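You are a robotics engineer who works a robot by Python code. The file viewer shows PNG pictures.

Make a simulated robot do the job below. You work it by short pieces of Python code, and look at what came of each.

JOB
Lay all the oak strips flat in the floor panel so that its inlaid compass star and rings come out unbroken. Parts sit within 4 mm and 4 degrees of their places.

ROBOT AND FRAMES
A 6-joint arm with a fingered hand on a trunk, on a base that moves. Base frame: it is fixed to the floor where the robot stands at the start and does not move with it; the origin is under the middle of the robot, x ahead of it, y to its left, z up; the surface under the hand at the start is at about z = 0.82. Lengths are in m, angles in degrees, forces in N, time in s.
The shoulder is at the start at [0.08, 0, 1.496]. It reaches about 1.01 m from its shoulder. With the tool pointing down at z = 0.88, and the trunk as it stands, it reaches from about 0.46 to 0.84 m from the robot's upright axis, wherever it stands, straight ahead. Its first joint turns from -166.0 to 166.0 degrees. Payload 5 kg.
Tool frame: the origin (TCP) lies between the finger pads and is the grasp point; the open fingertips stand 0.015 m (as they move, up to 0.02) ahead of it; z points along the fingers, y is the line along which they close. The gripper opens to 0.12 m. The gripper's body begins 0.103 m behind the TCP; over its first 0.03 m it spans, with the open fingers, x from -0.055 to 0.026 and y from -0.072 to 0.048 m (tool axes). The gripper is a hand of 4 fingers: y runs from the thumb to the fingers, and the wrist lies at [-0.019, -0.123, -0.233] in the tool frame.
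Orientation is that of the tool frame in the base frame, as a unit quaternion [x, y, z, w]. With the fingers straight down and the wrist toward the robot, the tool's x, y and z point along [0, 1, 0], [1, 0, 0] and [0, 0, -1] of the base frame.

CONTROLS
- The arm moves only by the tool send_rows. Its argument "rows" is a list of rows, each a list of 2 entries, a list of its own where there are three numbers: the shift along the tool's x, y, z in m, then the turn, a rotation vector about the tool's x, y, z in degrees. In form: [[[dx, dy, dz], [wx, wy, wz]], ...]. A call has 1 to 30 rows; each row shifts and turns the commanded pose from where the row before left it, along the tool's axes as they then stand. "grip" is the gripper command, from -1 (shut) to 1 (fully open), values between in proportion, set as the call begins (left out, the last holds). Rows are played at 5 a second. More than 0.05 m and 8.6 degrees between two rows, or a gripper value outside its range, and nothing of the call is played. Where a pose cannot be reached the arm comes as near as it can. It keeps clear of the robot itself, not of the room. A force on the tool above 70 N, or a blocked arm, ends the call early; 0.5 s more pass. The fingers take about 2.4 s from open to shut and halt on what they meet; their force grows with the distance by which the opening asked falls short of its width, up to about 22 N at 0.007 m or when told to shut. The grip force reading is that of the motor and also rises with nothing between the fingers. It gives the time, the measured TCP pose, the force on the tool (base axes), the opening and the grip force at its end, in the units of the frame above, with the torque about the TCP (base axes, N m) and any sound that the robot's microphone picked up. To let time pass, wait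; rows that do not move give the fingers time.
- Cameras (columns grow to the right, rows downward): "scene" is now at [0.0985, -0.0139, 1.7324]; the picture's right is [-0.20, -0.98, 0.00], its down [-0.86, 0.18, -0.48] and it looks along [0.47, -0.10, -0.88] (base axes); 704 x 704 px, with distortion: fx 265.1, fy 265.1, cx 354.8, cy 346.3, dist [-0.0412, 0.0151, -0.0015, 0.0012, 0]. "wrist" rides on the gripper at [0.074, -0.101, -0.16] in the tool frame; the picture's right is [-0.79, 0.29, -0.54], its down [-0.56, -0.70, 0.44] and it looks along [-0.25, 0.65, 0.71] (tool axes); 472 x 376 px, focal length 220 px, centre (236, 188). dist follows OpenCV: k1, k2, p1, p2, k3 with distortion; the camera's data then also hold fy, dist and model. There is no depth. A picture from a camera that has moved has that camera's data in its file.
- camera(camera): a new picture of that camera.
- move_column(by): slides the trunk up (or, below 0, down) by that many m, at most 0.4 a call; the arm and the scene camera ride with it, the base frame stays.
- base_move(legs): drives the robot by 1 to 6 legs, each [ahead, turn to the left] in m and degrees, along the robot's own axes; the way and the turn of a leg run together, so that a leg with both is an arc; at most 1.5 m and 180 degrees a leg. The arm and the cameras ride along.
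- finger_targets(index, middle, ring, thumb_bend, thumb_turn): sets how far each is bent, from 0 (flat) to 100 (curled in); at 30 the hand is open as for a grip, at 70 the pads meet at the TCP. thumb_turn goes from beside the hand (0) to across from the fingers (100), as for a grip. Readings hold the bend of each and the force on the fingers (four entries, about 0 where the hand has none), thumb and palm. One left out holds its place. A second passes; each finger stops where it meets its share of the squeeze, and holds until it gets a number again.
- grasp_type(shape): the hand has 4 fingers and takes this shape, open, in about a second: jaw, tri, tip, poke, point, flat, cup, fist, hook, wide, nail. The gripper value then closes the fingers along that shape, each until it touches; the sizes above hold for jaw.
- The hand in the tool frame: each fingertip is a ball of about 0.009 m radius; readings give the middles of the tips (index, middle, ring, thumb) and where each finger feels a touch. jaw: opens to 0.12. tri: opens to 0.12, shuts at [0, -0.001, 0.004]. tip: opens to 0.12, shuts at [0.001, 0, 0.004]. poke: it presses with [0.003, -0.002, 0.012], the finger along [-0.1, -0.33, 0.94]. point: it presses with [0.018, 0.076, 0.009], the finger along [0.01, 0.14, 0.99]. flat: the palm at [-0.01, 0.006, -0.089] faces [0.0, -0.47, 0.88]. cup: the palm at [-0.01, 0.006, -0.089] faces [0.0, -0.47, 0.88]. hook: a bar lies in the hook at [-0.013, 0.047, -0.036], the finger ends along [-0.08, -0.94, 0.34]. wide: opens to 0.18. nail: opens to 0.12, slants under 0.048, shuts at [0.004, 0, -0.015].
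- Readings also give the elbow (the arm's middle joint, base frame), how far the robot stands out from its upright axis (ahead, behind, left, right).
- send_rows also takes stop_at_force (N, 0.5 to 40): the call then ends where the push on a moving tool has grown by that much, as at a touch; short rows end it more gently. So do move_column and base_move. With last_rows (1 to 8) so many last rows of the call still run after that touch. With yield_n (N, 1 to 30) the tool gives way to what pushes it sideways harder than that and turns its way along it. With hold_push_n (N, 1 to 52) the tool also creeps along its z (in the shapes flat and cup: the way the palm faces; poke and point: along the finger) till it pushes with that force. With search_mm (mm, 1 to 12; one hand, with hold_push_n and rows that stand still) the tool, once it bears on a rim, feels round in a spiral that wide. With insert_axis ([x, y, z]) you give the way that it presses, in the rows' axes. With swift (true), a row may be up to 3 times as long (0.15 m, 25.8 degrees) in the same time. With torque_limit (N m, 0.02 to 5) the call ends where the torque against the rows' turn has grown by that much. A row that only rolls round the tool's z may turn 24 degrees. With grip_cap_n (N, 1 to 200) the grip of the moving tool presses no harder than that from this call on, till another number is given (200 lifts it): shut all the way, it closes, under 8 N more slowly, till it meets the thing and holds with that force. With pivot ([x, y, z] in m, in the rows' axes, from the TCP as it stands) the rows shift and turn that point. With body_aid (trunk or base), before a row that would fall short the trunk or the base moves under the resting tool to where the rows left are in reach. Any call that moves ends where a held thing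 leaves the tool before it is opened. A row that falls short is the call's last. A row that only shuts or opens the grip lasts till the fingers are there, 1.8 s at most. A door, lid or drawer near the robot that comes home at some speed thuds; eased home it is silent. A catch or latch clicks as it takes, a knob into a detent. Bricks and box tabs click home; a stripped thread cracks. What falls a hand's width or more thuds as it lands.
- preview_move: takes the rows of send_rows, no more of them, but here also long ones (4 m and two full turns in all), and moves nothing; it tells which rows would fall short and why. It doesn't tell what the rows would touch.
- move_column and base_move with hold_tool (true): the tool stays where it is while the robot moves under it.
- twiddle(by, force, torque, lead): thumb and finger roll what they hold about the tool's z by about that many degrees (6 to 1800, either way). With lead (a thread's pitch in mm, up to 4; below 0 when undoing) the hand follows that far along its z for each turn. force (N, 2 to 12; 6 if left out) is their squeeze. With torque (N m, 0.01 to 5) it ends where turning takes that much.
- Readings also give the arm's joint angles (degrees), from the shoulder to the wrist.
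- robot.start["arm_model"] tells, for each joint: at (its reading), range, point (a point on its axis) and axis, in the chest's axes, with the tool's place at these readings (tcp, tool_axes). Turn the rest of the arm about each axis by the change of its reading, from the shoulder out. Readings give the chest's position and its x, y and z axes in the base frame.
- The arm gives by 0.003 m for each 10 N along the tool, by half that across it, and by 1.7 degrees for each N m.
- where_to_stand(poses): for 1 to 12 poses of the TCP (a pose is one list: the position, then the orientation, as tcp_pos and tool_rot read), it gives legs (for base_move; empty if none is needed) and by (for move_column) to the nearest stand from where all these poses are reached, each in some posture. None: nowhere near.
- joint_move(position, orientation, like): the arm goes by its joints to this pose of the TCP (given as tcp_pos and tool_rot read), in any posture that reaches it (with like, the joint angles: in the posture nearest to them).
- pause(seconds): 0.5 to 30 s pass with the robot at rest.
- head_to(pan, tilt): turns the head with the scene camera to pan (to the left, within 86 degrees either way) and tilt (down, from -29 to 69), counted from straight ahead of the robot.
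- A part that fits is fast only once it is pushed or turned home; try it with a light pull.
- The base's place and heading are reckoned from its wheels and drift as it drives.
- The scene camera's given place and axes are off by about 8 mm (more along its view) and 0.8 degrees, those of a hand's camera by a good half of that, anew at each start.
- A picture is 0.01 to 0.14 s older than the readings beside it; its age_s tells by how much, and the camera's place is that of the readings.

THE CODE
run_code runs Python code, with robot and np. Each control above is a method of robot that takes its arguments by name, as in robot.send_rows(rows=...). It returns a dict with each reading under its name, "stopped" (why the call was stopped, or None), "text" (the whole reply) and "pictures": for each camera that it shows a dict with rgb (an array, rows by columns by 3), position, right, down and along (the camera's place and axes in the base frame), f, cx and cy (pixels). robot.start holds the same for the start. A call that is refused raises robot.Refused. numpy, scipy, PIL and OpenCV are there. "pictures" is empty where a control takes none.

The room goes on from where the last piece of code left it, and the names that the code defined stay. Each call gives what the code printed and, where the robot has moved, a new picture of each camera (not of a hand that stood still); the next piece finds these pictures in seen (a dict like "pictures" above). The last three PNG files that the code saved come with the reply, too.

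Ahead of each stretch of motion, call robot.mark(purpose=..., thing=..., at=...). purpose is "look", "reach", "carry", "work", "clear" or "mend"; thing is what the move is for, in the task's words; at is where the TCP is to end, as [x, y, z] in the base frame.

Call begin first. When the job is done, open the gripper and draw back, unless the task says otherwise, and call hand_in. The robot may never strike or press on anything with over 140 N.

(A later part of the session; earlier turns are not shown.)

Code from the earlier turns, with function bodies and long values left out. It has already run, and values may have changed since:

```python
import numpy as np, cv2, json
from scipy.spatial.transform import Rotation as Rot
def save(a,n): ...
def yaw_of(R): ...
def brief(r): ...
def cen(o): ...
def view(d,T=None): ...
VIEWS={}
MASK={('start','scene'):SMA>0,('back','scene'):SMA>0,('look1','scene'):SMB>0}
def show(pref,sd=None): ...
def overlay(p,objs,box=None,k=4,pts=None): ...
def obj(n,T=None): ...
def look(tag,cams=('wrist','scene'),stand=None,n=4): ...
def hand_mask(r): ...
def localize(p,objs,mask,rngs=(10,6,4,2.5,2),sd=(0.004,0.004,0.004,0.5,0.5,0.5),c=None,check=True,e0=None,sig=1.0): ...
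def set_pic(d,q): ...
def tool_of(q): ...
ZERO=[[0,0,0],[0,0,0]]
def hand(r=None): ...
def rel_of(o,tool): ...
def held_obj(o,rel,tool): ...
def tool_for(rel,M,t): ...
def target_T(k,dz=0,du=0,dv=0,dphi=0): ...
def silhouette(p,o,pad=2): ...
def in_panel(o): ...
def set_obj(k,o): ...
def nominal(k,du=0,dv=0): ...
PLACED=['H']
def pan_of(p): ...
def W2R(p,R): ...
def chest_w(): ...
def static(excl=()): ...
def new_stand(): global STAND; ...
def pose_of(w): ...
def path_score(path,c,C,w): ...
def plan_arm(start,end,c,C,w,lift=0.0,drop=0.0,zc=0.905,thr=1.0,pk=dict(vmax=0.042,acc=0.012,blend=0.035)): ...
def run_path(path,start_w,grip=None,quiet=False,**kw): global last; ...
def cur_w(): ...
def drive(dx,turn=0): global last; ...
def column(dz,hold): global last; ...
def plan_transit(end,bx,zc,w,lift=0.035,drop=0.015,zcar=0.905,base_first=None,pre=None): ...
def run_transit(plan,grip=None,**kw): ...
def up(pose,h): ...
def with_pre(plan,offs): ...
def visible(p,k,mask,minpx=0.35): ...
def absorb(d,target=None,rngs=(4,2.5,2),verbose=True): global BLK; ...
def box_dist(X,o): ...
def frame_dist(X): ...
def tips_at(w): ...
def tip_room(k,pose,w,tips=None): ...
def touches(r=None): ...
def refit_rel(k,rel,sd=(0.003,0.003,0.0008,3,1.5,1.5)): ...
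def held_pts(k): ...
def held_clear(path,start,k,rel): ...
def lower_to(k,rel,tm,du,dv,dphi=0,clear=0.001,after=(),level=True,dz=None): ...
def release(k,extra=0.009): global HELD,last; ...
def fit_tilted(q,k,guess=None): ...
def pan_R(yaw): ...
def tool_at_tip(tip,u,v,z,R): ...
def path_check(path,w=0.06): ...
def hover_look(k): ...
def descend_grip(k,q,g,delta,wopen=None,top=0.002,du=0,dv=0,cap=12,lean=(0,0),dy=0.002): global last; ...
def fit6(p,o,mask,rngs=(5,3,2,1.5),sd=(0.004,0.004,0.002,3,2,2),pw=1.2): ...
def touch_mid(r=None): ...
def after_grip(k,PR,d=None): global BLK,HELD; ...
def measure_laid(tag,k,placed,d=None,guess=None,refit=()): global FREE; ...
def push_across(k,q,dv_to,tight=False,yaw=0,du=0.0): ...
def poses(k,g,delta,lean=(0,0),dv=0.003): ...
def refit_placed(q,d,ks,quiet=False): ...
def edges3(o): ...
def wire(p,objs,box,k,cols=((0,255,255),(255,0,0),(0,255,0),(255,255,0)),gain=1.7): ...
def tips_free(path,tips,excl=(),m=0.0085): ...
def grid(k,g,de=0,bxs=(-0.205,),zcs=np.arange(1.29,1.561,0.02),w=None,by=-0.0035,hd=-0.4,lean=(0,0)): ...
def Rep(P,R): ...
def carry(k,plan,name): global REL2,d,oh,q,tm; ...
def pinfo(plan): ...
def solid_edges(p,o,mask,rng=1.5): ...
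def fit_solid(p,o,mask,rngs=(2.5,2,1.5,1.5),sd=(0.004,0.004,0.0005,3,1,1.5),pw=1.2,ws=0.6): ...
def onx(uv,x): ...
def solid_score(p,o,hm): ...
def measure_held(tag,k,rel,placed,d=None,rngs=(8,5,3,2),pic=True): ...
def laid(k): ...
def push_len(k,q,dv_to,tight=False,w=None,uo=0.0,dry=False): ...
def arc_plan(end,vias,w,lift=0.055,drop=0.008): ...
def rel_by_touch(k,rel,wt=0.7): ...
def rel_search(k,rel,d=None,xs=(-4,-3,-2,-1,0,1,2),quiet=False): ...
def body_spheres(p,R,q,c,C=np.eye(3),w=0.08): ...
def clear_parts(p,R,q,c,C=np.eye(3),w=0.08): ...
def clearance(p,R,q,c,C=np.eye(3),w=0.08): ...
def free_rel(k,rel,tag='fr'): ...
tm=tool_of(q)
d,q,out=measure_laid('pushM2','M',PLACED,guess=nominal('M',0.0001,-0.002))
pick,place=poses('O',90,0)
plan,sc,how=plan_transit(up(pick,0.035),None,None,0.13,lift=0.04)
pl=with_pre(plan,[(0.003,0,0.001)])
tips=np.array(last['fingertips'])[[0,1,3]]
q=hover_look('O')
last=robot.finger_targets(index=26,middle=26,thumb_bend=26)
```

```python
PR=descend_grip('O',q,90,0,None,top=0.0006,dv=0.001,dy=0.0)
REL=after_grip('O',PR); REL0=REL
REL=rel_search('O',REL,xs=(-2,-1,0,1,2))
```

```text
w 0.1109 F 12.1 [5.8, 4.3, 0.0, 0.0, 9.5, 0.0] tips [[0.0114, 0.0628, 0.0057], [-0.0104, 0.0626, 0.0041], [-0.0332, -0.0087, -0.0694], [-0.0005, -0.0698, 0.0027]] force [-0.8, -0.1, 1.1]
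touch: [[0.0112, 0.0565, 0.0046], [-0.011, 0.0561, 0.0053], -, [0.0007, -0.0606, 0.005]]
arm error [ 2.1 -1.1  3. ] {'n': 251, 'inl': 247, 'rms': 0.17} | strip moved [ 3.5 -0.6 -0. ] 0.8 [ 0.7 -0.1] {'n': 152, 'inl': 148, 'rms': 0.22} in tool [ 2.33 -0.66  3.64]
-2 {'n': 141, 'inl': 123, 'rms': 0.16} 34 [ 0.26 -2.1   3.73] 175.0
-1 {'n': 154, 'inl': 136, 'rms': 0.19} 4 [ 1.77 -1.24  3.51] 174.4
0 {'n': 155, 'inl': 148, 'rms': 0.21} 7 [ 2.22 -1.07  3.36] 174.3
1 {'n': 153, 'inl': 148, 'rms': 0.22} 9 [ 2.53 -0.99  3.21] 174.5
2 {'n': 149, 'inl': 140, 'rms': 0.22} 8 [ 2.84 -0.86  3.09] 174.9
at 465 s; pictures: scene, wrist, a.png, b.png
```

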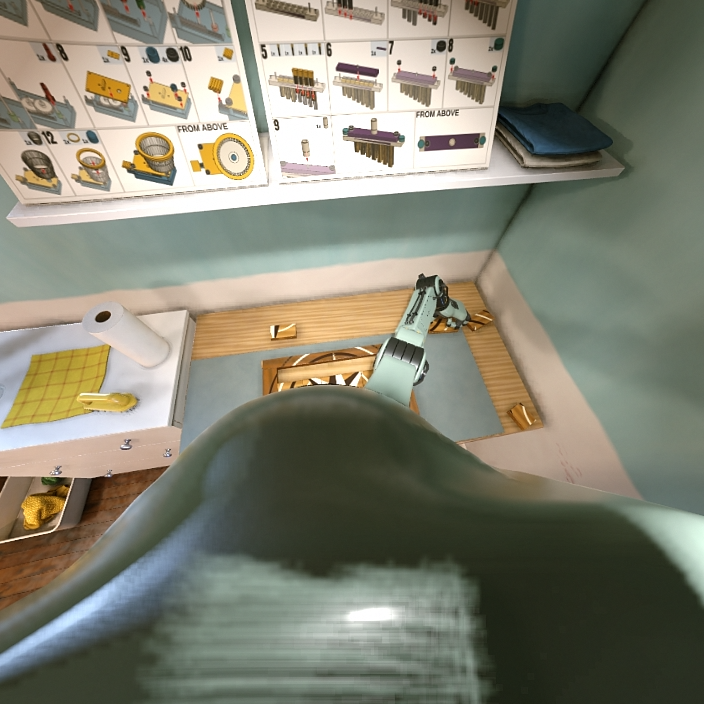

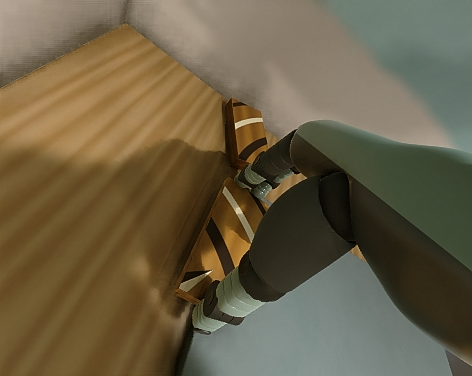

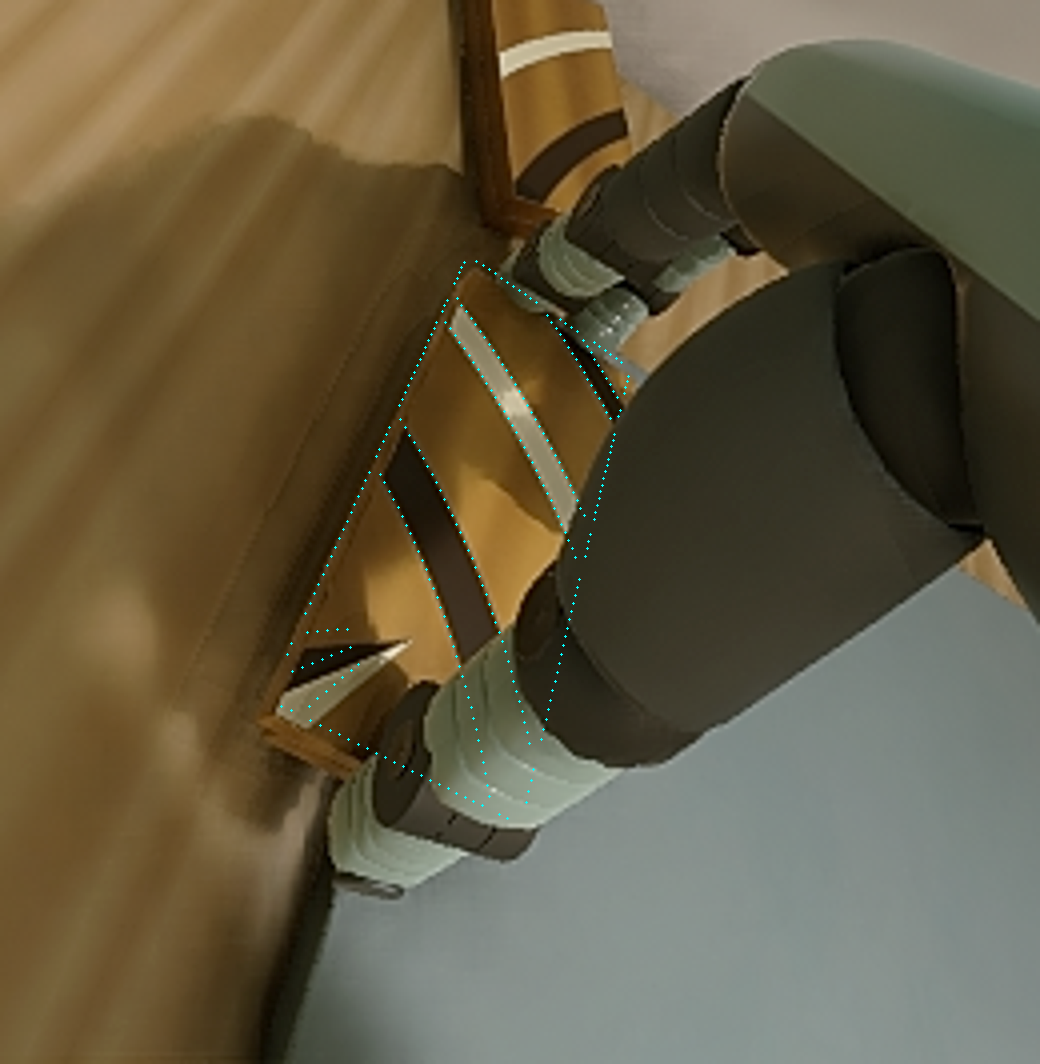

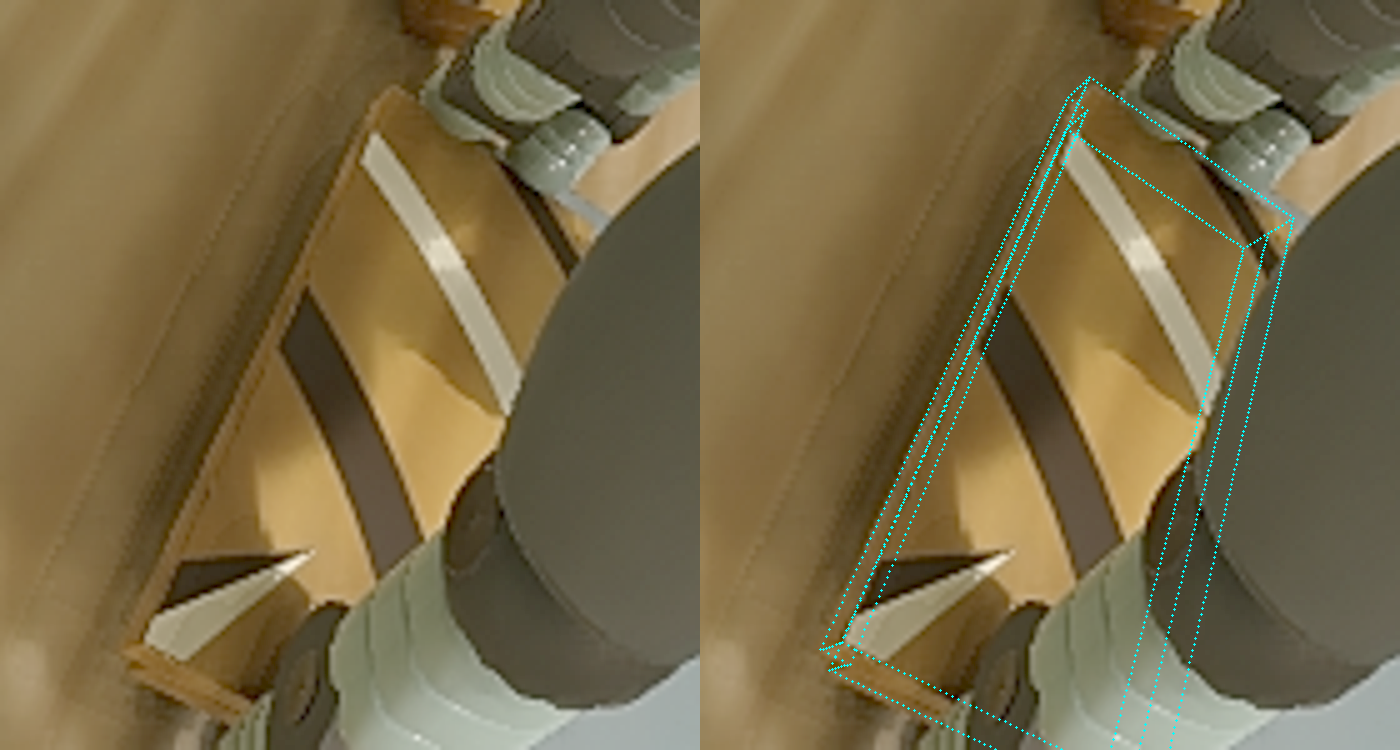

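```python
d=look('gO',('wrist',))[0]; p=view(d); hm=hand_mask(d['r']); t=tool_of(p)
print('reading-based arm error',((t[0]-PR[0])*1e3).round(1), 'hover cam corr', ((tool_of(q)[0]-tool_of(view(D_[-1]))[0])*1e3).round(1) if 'D_' in globals() else '')
for z0 in(0,1.5,3):
  for dx in (-1,0):
    c=REL[0][:,:2]@cen(obj('O'))+REL[1]; r0=(REL[0],REL[1]+[dx*1e-3-0.0003,-0.0025-c[1],z0*1e-3-c[2]])
    o,i=fit6(p,held_obj(obj('O'),r0,t),hm,sd=(0.003,0.003,0.003,2,1.5,1.5),rngs=(3,2,1.5,1.5))
    r1=rel_of(o,t); print(z0,dx,i,round(solid_score(p,o,hm)),((r1[0][:,:2]@cen(o)+r1[1])*1e3).round(2),round(o['phi'],1),np.round(o['tilt'],1))
save(overlay(p,[o],box=(110,370,110,376),k=4),'a.png')
```

```text
reading-based arm error [ 1.6 -3.1  4.3] hover cam corr 
0 -1 {'n': 132, 'inl': 128, 'rms': 0.11} 55 [-0.03 -2.93  3.11] 174.4 [ 0.4 -0. ]
0 0 {'n': 139, 'inl': 128, 'rms': 0.24} 16 [ 2.15 -3.1   1.17] 175.7 [-0.3 -0.1]
1.5 -1 {'n': 133, 'inl': 131, 'rms': 0.09} 50 [-0.22 -2.69  3.53] 174.5 [0.4 0.1]
1.5 0 {'n': 142, 'inl': 128, 'rms': 0.24} 19 [ 1.85 -2.83  1.72] 175.7 [-0.2  0.1]
3 -1 {'n': 135, 'inl': 133, 'rms': 0.09} 42 [-0.51 -2.46  4.04] 174.4 [0.5 0.3]
3 0 {'n': 134, 'inl': 125, 'rms': 0.12} 48 [-0.16 -2.49  3.7 ] 174.7 [0.4 0.3]
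at 465 s; pictures: a.png
```

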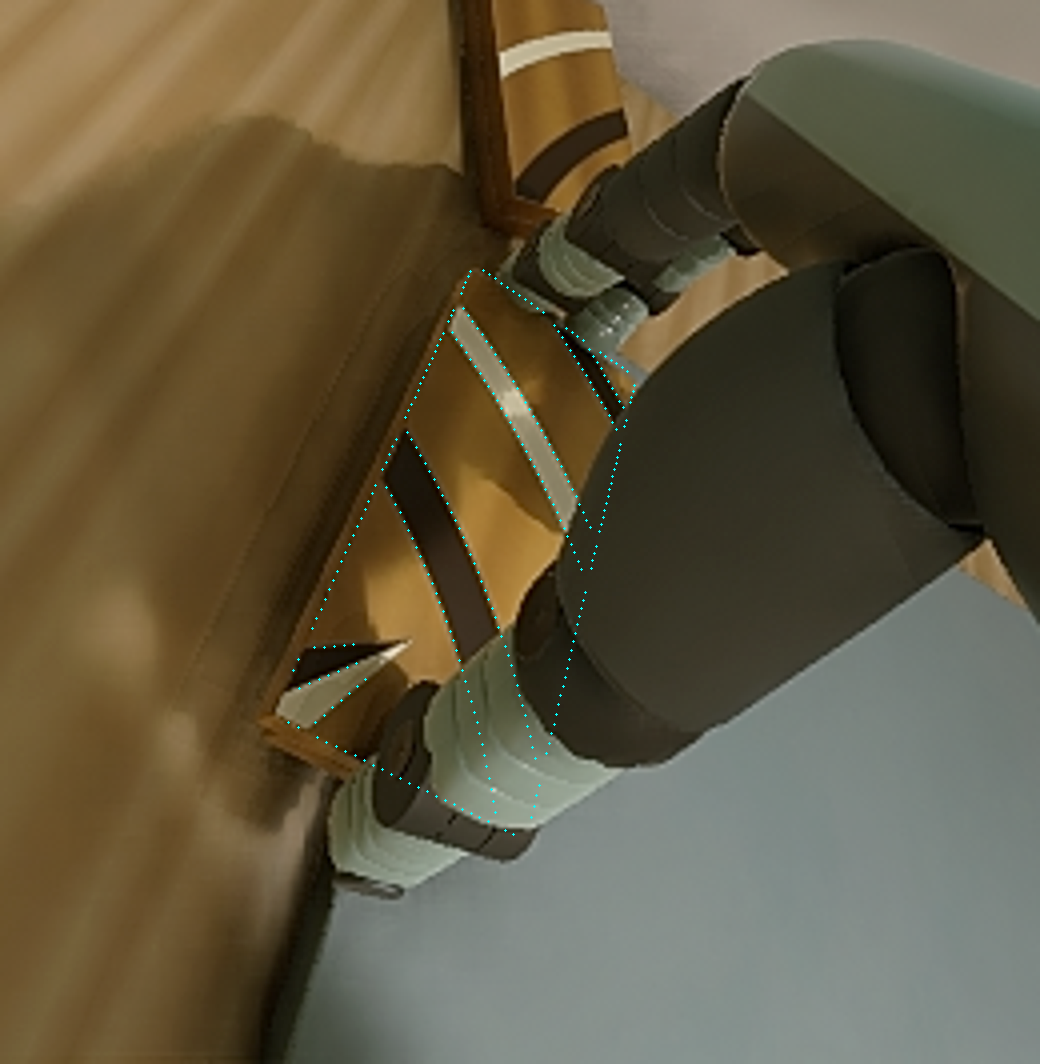

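```python
c=REL[0][:,:2]@cen(obj('O'))+REL[1]; r0=(REL[0],REL[1]+[-0.0002-c[0],-0.0027-c[1],0.0034-c[2]])
o,i=fit6(p,held_obj(obj('O'),r0,t),hm,sd=(0.001,0.001,0.0005,2,1.5,1.5),rngs=(2,1.5,1.5)); RELa=rel_of(o,t)
robot.mark(purpose='mend',thing='oak strip: take a deeper grip',at=Rep(t[0]-[0,0,0.0026],t[1]))
last=robot.finger_targets(index=27,middle=28,thumb_bend=26); hand()
last=robot.send_rows(rows=[[[0,-0.0012,0.0013],[0,0,0]],[[0,-0.0006,0.0013],[0,0,0]]],stop_at_force=5); brief(last)
d=look('gO2',('wrist',))[0]; p=view(d); hm=hand_mask(d['r']); t=tool_of(p)
r0=(RELa[0],RELa[1]+[0,0.0018,-0.0026])
o,i=fit6(p,held_obj(obj('O'),r0,t),hm,sd=(0.003,0.003,0.002,2,1.5,1.5),rngs=(3,2,1.5,1.5))
r1=rel_of(o,t); print(i,round(solid_score(p,o,hm)),((r1[0][:,:2]@cen(o)+r1[1])*1e3).round(2),round(o['phi'],1),np.round(o['tilt'],1))
save(overlay(p,[o],box=(110,370,110,376),k=4),'a.png')
```

```text
w 0.1306 F 0.3 [0.0, 0.0, 0.0, 0.0, 0.1, 0.0] tips [[0.0073, 0.0713, 0.0031], [-0.0132, 0.0733, 0.0052], [-0.0327, -0.0082, -0.0722], [-0.0018, -0.0738, 0.001]] force [0.0, -0.4, -0.1]
{'t': 466.9, 'stopped': None, 'tcp_pos': [0.5418, -0.4808, 0.8521], 'wrist_force': [-0.4, -0.5, -0.8], 'gripper_width': 0.13, 'grasp_force': 0.0, 'joint angles': [34.5, 39.6, 0.0, 39.9, -36.0, -65.2, 72.8], 'robot x, y, heading': [-0.054, -0.003, -0.2], 'chest position': [-0.0471, -0.0042, 1.4746]} yaw -96.42
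    ["joints allow a turn about the tool's z of: [10.0, -100.0]"]
{'n': 141, 'inl': 136, 'rms': 0.12} 41 [-0.21 -0.12  0.62] 174.4 [0.  0.2]
at 467 s; pictures: scene, wrist, a.png
```

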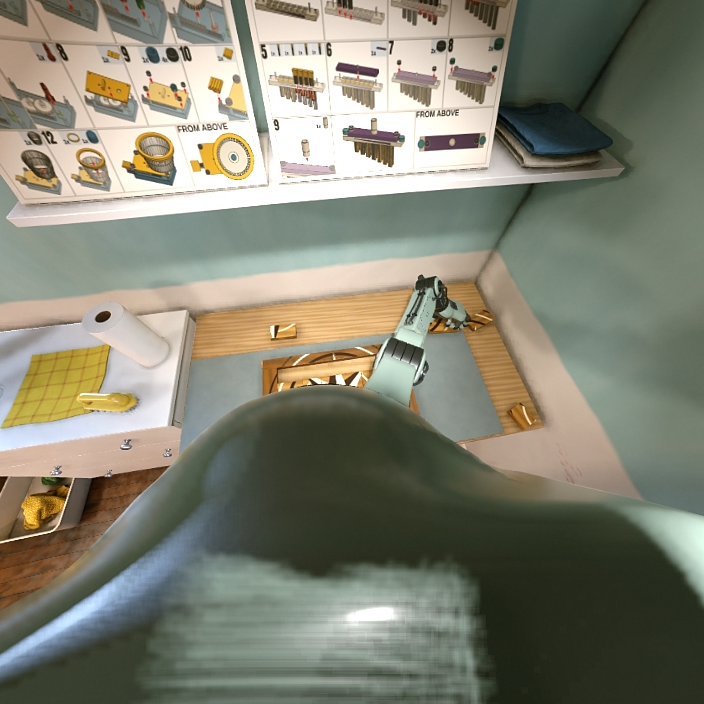

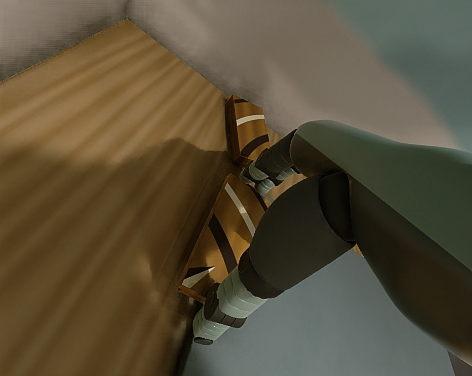

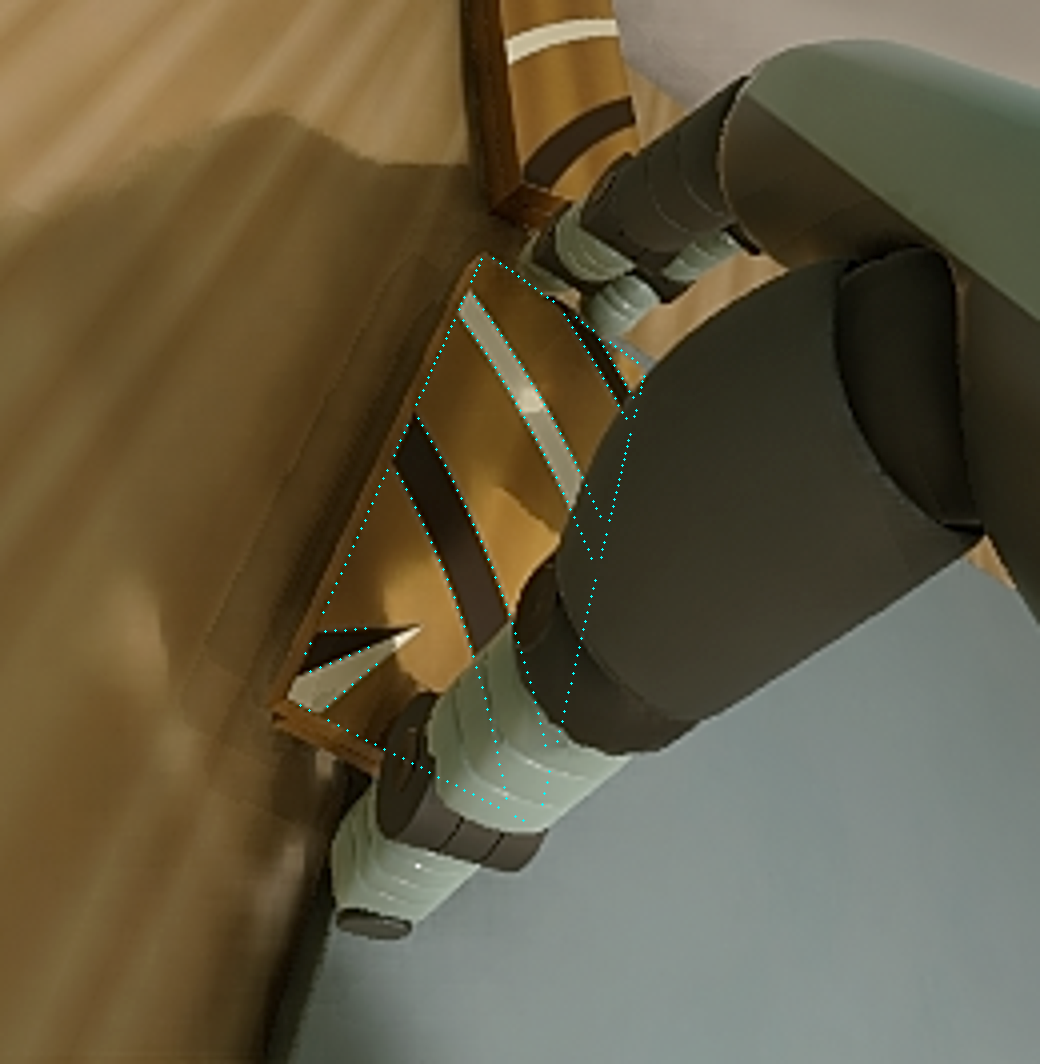

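```python
last=robot.send_rows(rows=[ZERO],grip=-1,grip_cap_n=12)
if last['finger forces'][4]<12*0.55: last=robot.send_rows(rows=[ZERO]*2)
hand(); print(touches())
def held_fit(k,rel,dxs=(-1.5,0,1.5),z=None,tag='hf',pic=True):
    d=look(tag+k+str(len(VIEWS)),('wrist',))[0]; p=view(d); hm=hand_mask(d['r']); t=tool_of(p); L=touch_mid(); ym=(L[:-1,1].mean()+L[-1,1])/2; res=[]
    c=rel[0][:,:2]@cen(obj(k))+rel[1]
    for dx in dxs:
        r0=(rel[0],rel[1]+[dx*1e-3,ym-c[1],0 if z is None else z-c[2]])
        o,i=fit6(p,held_obj(obj(k),r0,t),hm,sd=(0.002,0.002,0.001,2,1.0,1.0),rngs=(3,2,1.5,1.5)); r1=rel_of(o,t); sc=solid_score(p,o,hm)
        print(dx,i,round(sc),((r1[0][:,:2]@cen(o)+r1[1])*1e3).round(2),round(o['phi'],1),np.round(o['tilt'],1),'touch mid %.1f'%(ym*1e3)); res.append((sc+0.3*i['inl']-100*i['rms'],r1,o))
    _,r1,o=max(res,key=lambda t:t[0])
    if pic: save(overlay(p,[o],box=(110,370,110,376),k=4),'a.png')
    return r1
REL=held_fit('O',r1)
```

```text
w 0.1115 F 11.8 [6.1, 5.7, 0.0, 0.0, 12.3, 0.0] tips [[0.0116, 0.0661, 0.0044], [-0.0107, 0.066, 0.005], [-0.0339, -0.0075, -0.0744], [0.0004, -0.0655, 0.0033]] force [0.6, 1.0, 0.1]
touch: [[0.0113, 0.0594, 0.0015], [-0.0112, 0.0591, 0.0045], -, [0.0001, -0.0576, 0.0019]]
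-1.5 {'n': 120, 'inl': 118, 'rms': 0.09} 28 [0.3  0.53 0.85] 174.5 [-0.   0.1] touch mid 0.8
0 {'n': 119, 'inl': 117, 'rms': 0.08} 33 [0.42 0.53 0.75] 174.6 [-0.1  0.1] touch mid 0.8
1.5 {'n': 138, 'inl': 134, 'rms': 0.18} 8 [3.32 2.59 0.55] 174.6 [ 0.5 -0.6] touch mid 0.8
at 468 s; pictures: scene, wrist, a.png
```

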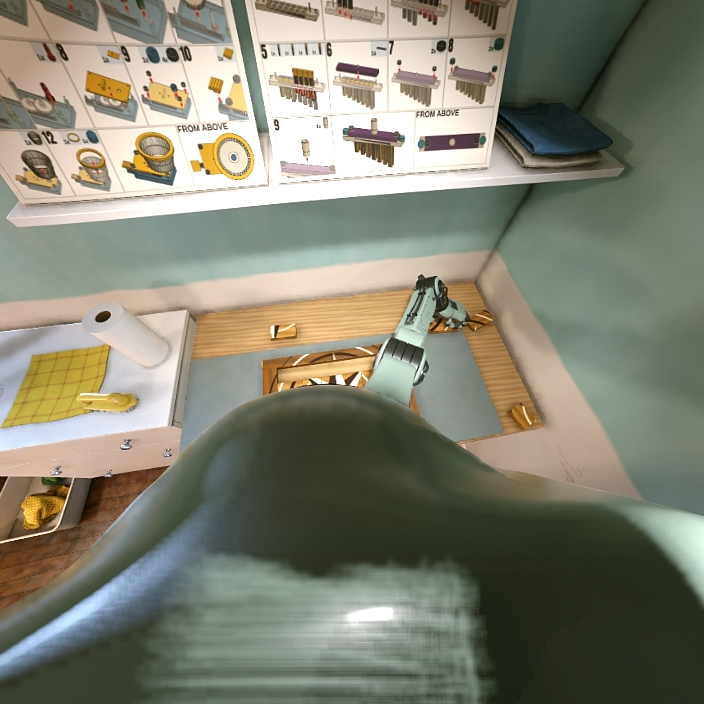

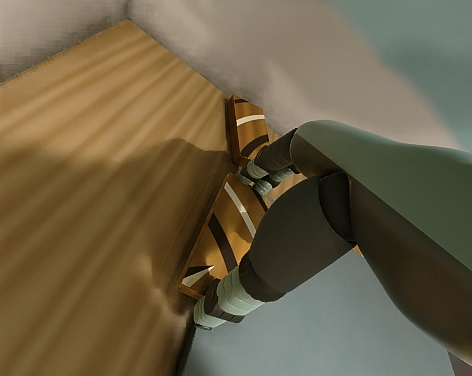

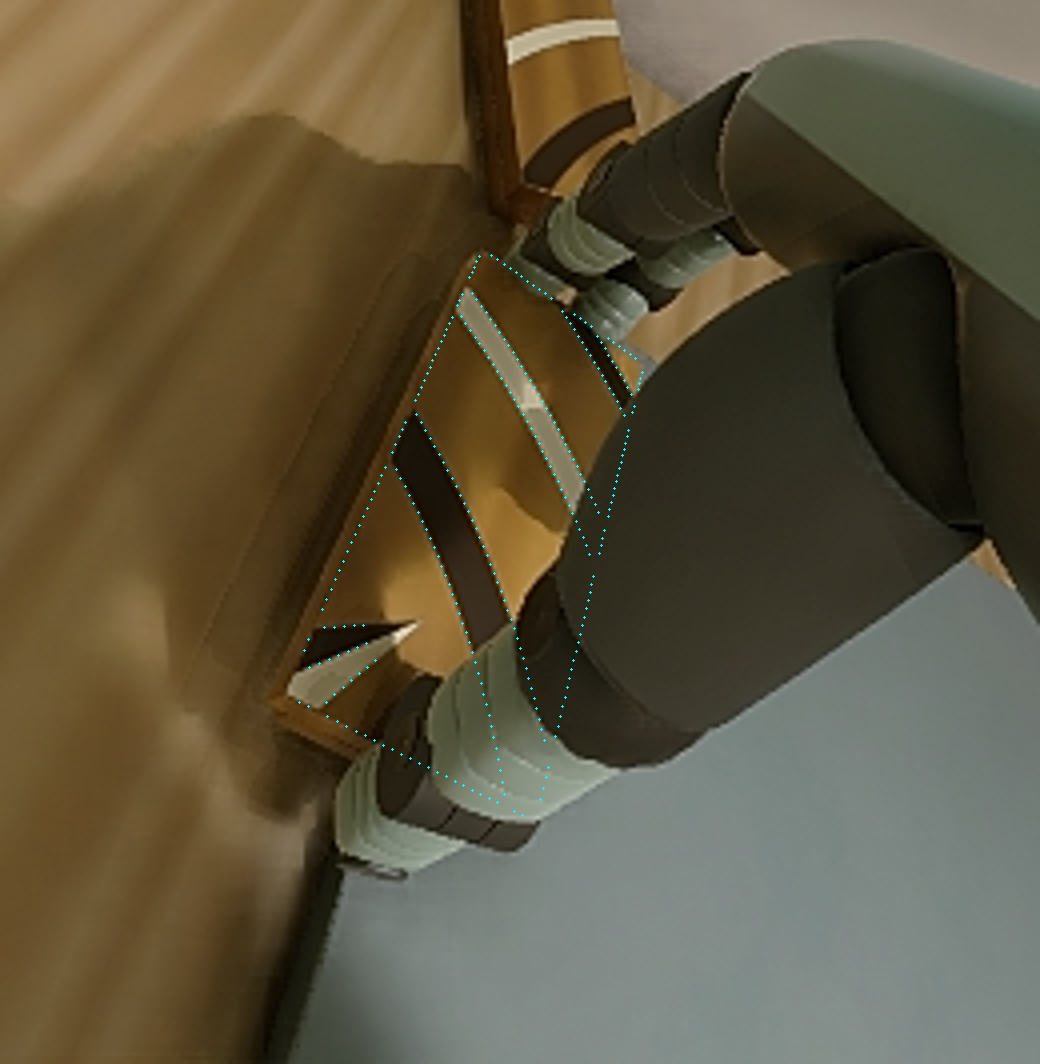

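```python
end=tool_for(REL,*target_T('O',0.029,0.0025,-0.0015))
plan,sc,how=plan_transit(end,None,None,0.115,lift=0.055)
hc=held_clear(plan[0][1],plan[0][2],'O',REL); print(sc,how,pinfo(plan),hc)
print([ (p.round(3).tolist(),round(yaw_of(R))) for p,R in plan[0][1]])
c,C=chest_w(); print(path_score(plan[0][1],c,C,0.115).round(0))
```

```text
12.035210358889728 (0, 0, 0.5) [('arm', 28)] [44. 44. 55. 79. 83. 60. 39. 28. 28. 27. 27. 27. 27. 27. 27. 27. 27. 26. 26. 26. 26. 26. 26. 26. 26. 25. 17. 11.]
[([0.544, -0.476, 0.86], -96), ([0.544, -0.476, 0.879], -96), ([0.543, -0.466, 0.905], -93), ([0.538, -0.441, 0.907], -85), ([0.534, -0.416, 0.907], -77), ([0.529, -0.392, 0.907], -70), ([0.525, -0.367, 0.907], -62), ([0.52, -0.342, 0.907], -54), ([0.516, -0.317, 0.907], -46), ([0.512, -0.293, 0.907], -38), ([0.507, -0.268, 0.907], -30), ([0.503, -0.243, 0.907], -22), ([0.498, -0.219, 0.907], -15), ([0.494, -0.194, 0.907], -7), ([0.489, -0.169, 0.906], 1), ([0.485, -0.144, 0.906], 9), ([0.48, -0.12, 0.906], 17), ([0.476, -0.095, 0.906], 25), ([0.472, -0.07, 0.906], 32), ([0.467, -0.046, 0.906], 40), ([0.463, -0.021, 0.906], 48), ([0.458, 0.004, 0.906], 56), ([0.454, 0.029, 0.906], 64), ([0.449, 0.053, 0.906], 72), ([0.445, 0.078, 0.906], 80), ([0.442, 0.096, 0.905], 85), ([0.44, 0.105, 0.896], 88), ([0.44, 0.105, 0.891], 88)]
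[12. 15. 20. 25. 29. 32. 34. 37. 39. 40. 41. 42. 40. 38. 36. 35. 34. 31. 29. 26. 23. 21. 18. 16. 14. 12. 13. 13.]
at 468 s; pictures: none, as the robot has not moved
```

```python
HELD='O'
carry('O',plan,'oak strip for the left end of the far row')
```

```text
{'t': 474.5, 'stopped': None, 'tcp_pos': [0.4398, 0.1027, 0.8856], 'wrist_force': [0.0, -0.4, -0.4], 'gripper_width': 0.1128, 'grasp_force': 11.8, 'joint angles': [1.6, 6.1, 0.0, 98.3, 37.1, -100.8, -81.5], 'robot x, y, heading': [-0.054, -0.003, -0.2], 'chest position': [-0.0471, -0.0039, 1.4746]} yaw 87.82
    ['touch: [[0.0117, 0.0585, 0.0044], [-0.0114, 0.0593, 0.0051], -, [0.0006, -0.0596, 0.004]]', "joints allow a turn about the tool's z of: [170.0, -30.0]"]
hovO cam [ 2.95 -0.87 -0.93  0.03  0.02  0.05] {'n': 1582, 'inl': 1412, 'rms': 0.29} | held {'n': 170, 'inl': 163, 'rms': 0.25} sep 0.2 [93. 93.] 
   in tool [ 1.45 -0.66  0.88] off place (du dv dz dphi tu tv) [ 2.4  -0.35 23.21  0.58  1.59 -0.97]
    Q [-0.09 -0.59  0.1 ] -> [-0.19 -0.23  0.34] {'n': 82, 'inl': 73, 'rms': 0.15}
    G [-0.3  -1.53  0.19] -> [-0.43 -1.35  0.2 ] {'n': 194, 'inl': 162, 'rms': 0.15}
    A [-0.14 -1.54 -0.03] -> [-0.2  -1.53 -0.04] {'n': 300, 'inl': 279, 'rms': 0.25}
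    D [-0.53 -1.45  0.01] -> [-0.91 -1.84 -0.33] {'n': 109, 'inl': 98, 'rms': 0.26}
    L [-0.54 -2.54 -0.12] -> [-0.74 -2.87  0.18] {'n': 222, 'inl': 214, 'rms': 0.22}
    R [-0.89 -1.98  0.67] -> [-0.85 -1.81  1.04] {'n': 192, 'inl': 176, 'rms': 0.26}
    T [-0.8  -2.24  0.29] -> [-1.38 -2.14 -0.16] {'n': 83, 'inl': 64, 'rms': 0.28}
at 475 s; pictures: scene, wrist, b.png, a.png
```

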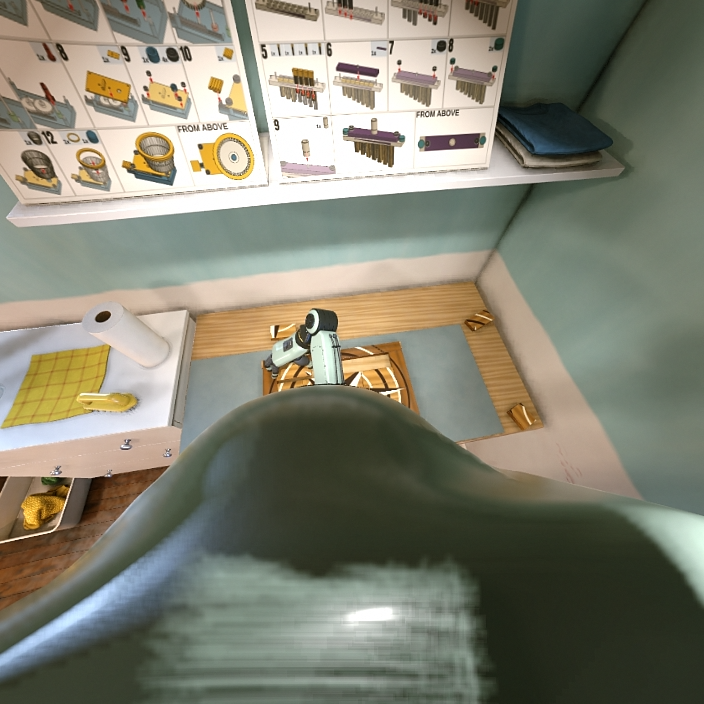

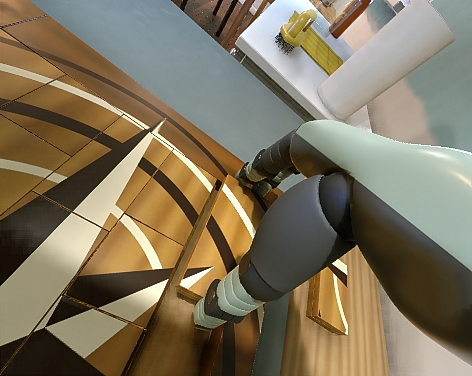

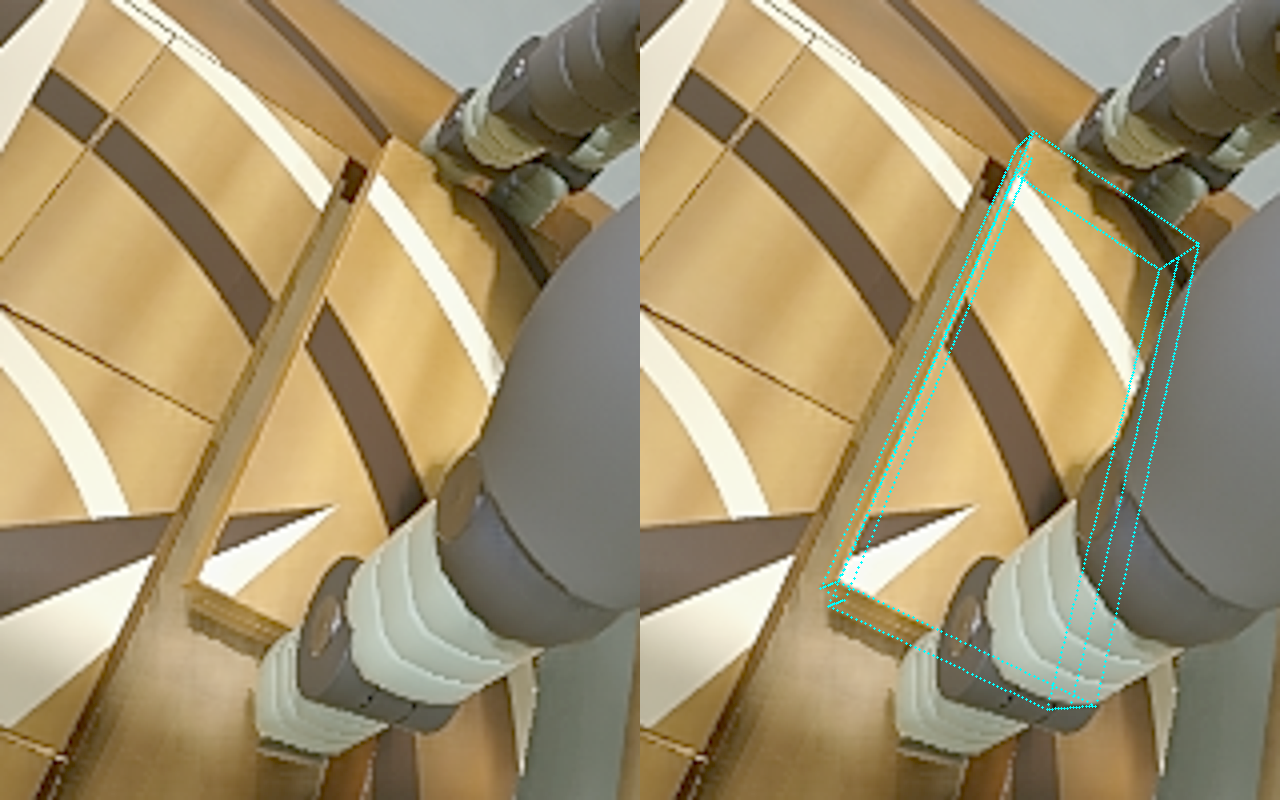

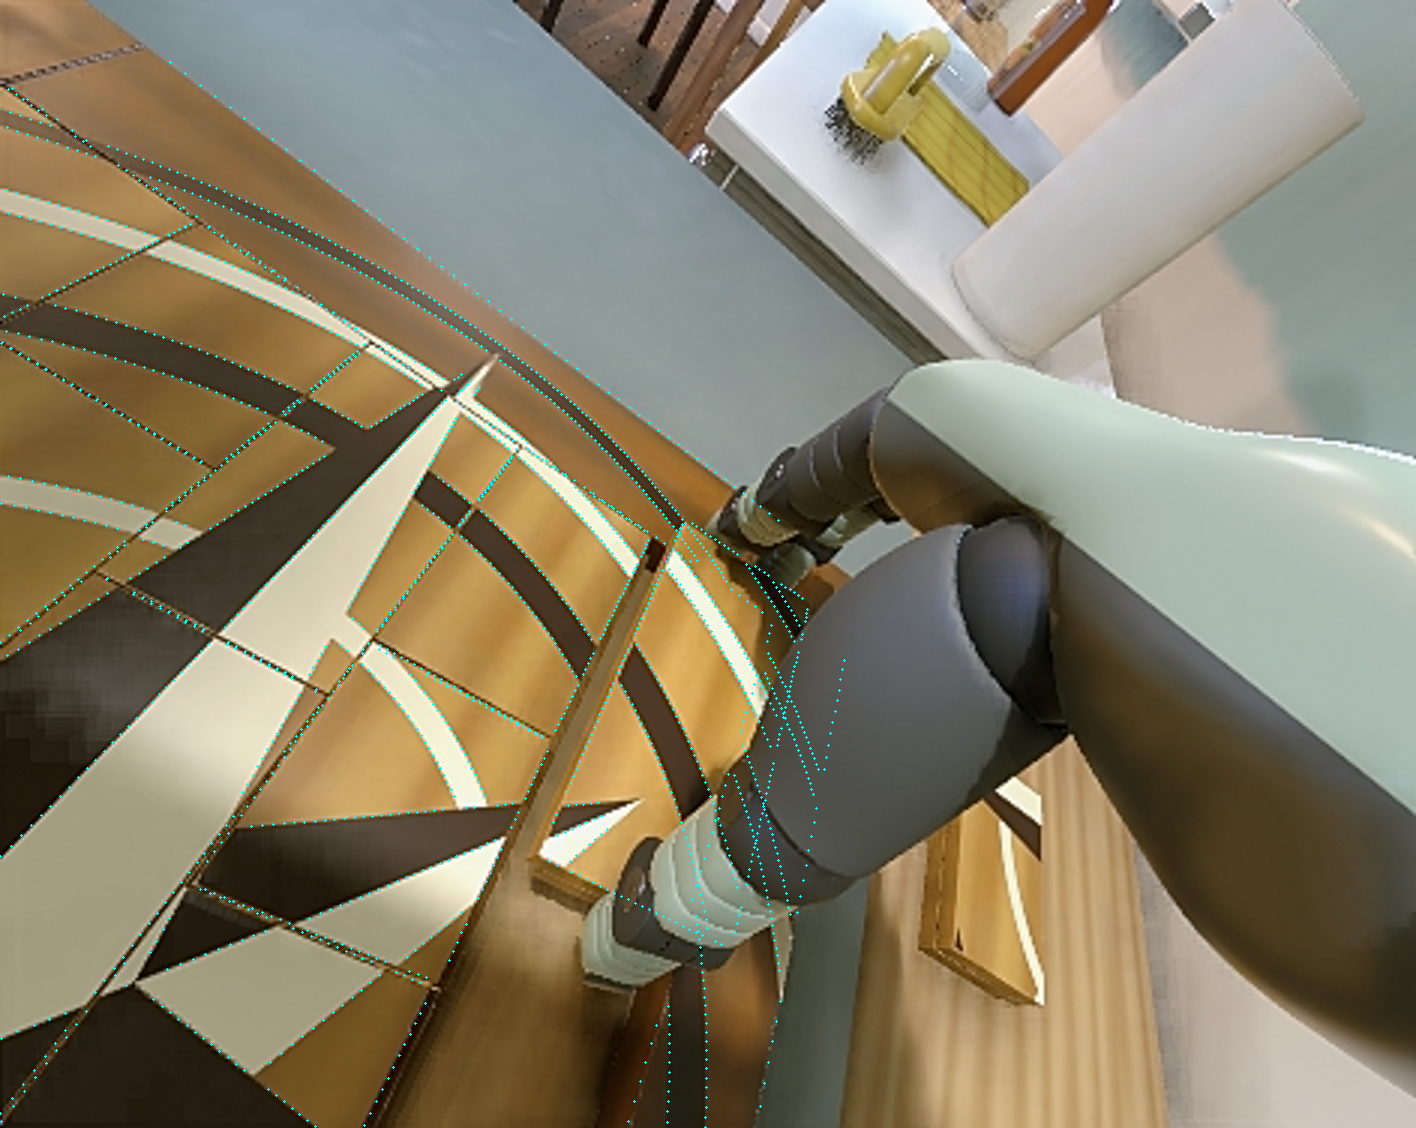

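```python
p=view(d); hm=hand_mask(d['r']); t=tool_of(p); hand()
for z0 in (1,3,5):
    c=REL[0][:,:2]@cen(obj('O'))+REL[1]; r0=(REL[0],REL[1]+[0,0,z0*1e-3-c[2]])
    o,i=fit6(p,held_obj(obj('O'),r0,t),hm,sd=(0.003,0.003,0.003,2,4,4),rngs=(4,3,2,1.5),pw=0.5); r1=rel_of(o,t)
    print(z0,i,round(solid_score(p,o,hm)),((r1[0][:,:2]@cen(o)+r1[1])*1e3).round(2),'turned',np.degrees(Rot.from_matrix(r1[0]@REL[0].T).as_rotvec()).round(2),in_panel(held_obj(obj('O'),r1,tm)))
    if z0==3: r3=r1; save(wire(p,[o],(150,290,160,310),5,gain=1.3),'b.png')
```

```text
w 0.1128 F 11.8 [6.5, 5.4, 0.0, 0.1, 11.9, 0.0] tips [[0.0121, 0.0665, 0.0054], [-0.012, 0.065, 0.0052], [-0.0328, -0.0046, -0.0777], [0.0008, -0.0669, 0.0033]] force [0.0, -0.4, -0.4]
1 {'n': 170, 'inl': 165, 'rms': 0.18} 44 [ 1.29 -0.77  0.75] turned [ 0.89 -2.93 -0.26] [ 2.51 -0.2  23.34  0.3   3.17 -1.29]
3 {'n': 170, 'inl': 165, 'rms': 0.2} 43 [ 1.23 -0.66  0.91] turned [ 0.8  -2.95 -0.3 ] [ 2.41 -0.14 23.18  0.34  3.19 -1.19]
5 {'n': 169, 'inl': 164, 'rms': 0.2} 38 [ 1.19 -0.58  1.04] turned [ 0.73 -2.94 -0.33] [ 2.33 -0.09 23.05  0.37  3.18 -1.13]
at 475 s; pictures: b.png
```

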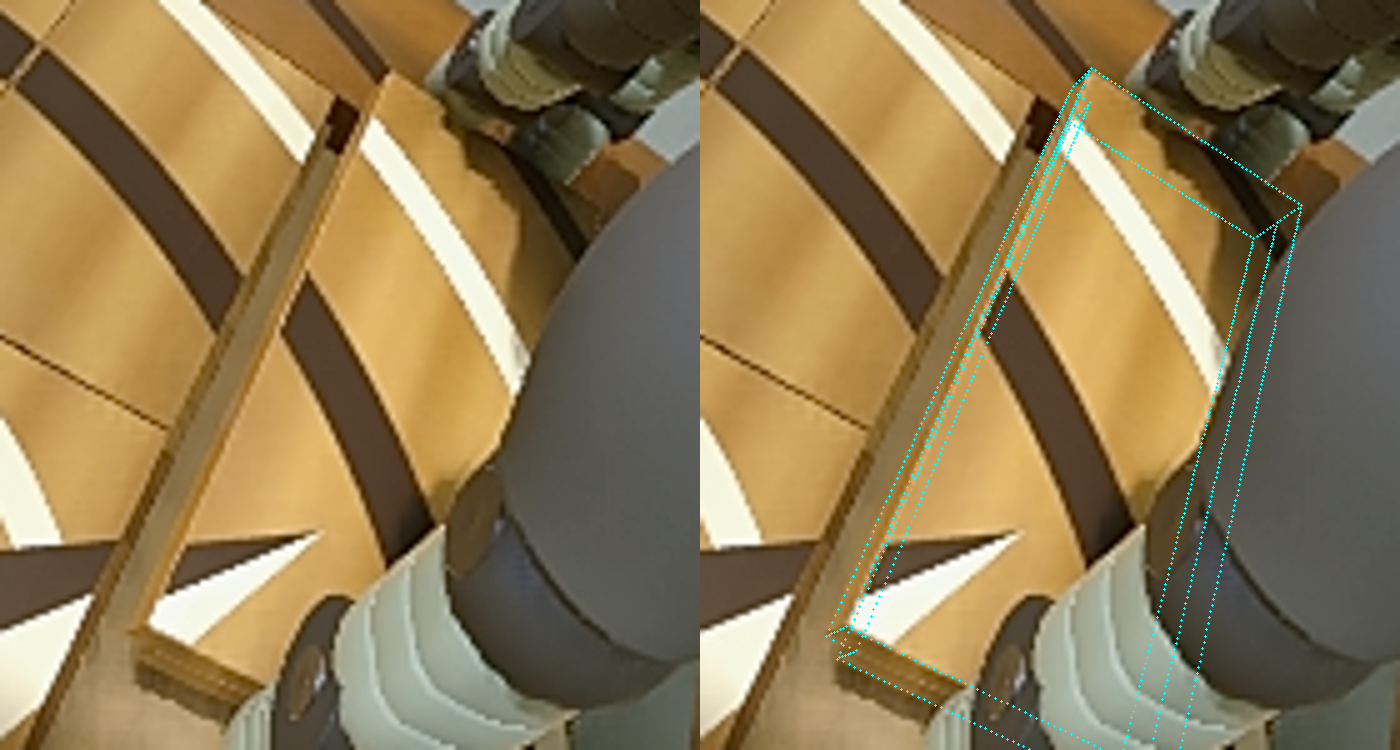

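```python
REL2=r3
lower_to('O',REL2,tm,0.002,-0.0017,level=False,clear=0.0006,after=[(-0.0011,0.0003,0),(-0.0010,0.0004,0)])
def measure_free(tag,k,rel,placed,box=(150,290,160,310)):
    d=look(tag+str(len(VIEWS)),('wrist',))[0]; vk=(d['tag'],'wrist'); p=view(d); hm=hand_mask(d['r']); t=tool_of(p)
    o,i=fit6(p,held_obj(obj(k),rel,t),hm,sd=(0.001,0.001,0.0007,1.5,2,2),rngs=(2.5,2,1.5)); r1=rel_of(o,t)
    mk_=hm|silhouette(p,o,3); MASK[vk]=mk_
    q,e,i1=localize(p,[obj('PAN')]+[obj(n) for n in placed],mk_,rngs=(8,5,3,2),sd=(0.003,0.003,0.001,0.12,0.12,0.3)); set_pic(d,q)
    tm=tool_of(q); oh=held_obj(obj(k),r1,tm)
    print(tag,'cam',(e*[1e3,1e3,1e3,1,1,1]).round(2),i1,'| held',i,'\n   in tool',((r1[0][:,:2]@cen(oh)+r1[1])*1e3).round(2),'off place (du dv dz dphi tu tv)',in_panel(oh))
    tips=np.array(last['fingertips'])[[0,1,3]]; print('   tips in panel',(np.array([pan_of(tm[0]+tm[1]@x) for x in tips])*1e3).round(1).tolist())
    save(wire(q,[oh],box,5,gain=1.3),'b.png')
    return d,q,tm,r1,oh
d,q,tm,REL2,oh=measure_free('lowO','O',REL2,PLACED)
```

```text
{'t': 476.2, 'stopped': "stopped in row 6: the force on the tool changed by as much as was asked; the commanded pose now lies on the row's line, as far along as the tool got", 'tcp_pos': [0.4384, 0.1026, 0.8783], 'wrist_force': [-1.1, -0.8, 1.6], 'gripper_width': 0.1153, 'grasp_force': 11.8, 'joint angles': [1.9, 5.6, 0.0, 97.5, 37.4, -99.8, -82.2], 'robot x, y, heading': [-0.054, -0.003, -0.2], 'chest position': [-0.0475, -0.0041, 1.4746]} yaw 87.48
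    ['touch: [[0.0114, 0.0584, 0.0031], [-0.0111, 0.0583, 0.0047], -, [0.0005, -0.0585, 0.0045]]', "joints allow a turn about the tool's z of: [170.0, -30.0]", "stopped in row 6: the force on the tool changed by as much as was asked; the commanded pose now lies on the row's line, as far along as the tool got"]
aim dz 15.2 touch: [[0.0114, 0.0584, 0.0031], [-0.0111, 0.0583, 0.0047], -, [0.0005, -0.0585, 0.0045]] [5.7, 5.5, 0.1, 0.0, 11.1, 0.0]
lowO cam [ 2.94 -0.3  -0.34 -0.11 -0.04 -0.13] {'n': 1534, 'inl': 1364, 'rms': 0.22} | held {'n': 166, 'inl': 159, 'rms': 0.18} 
   in tool [ 1.51 -1.07  1.14] off place (du dv dz dphi tu tv) [ 3.5  -2.19 16.32 -0.38  4.36 -0.1 ]
   tips in panel [[-203.5, 103.9, 11.7], [-203.3, 126.9, 12.1], [-71.7, 111.4, 14.5]]
at 476 s; pictures: scene, wrist, b.png
```

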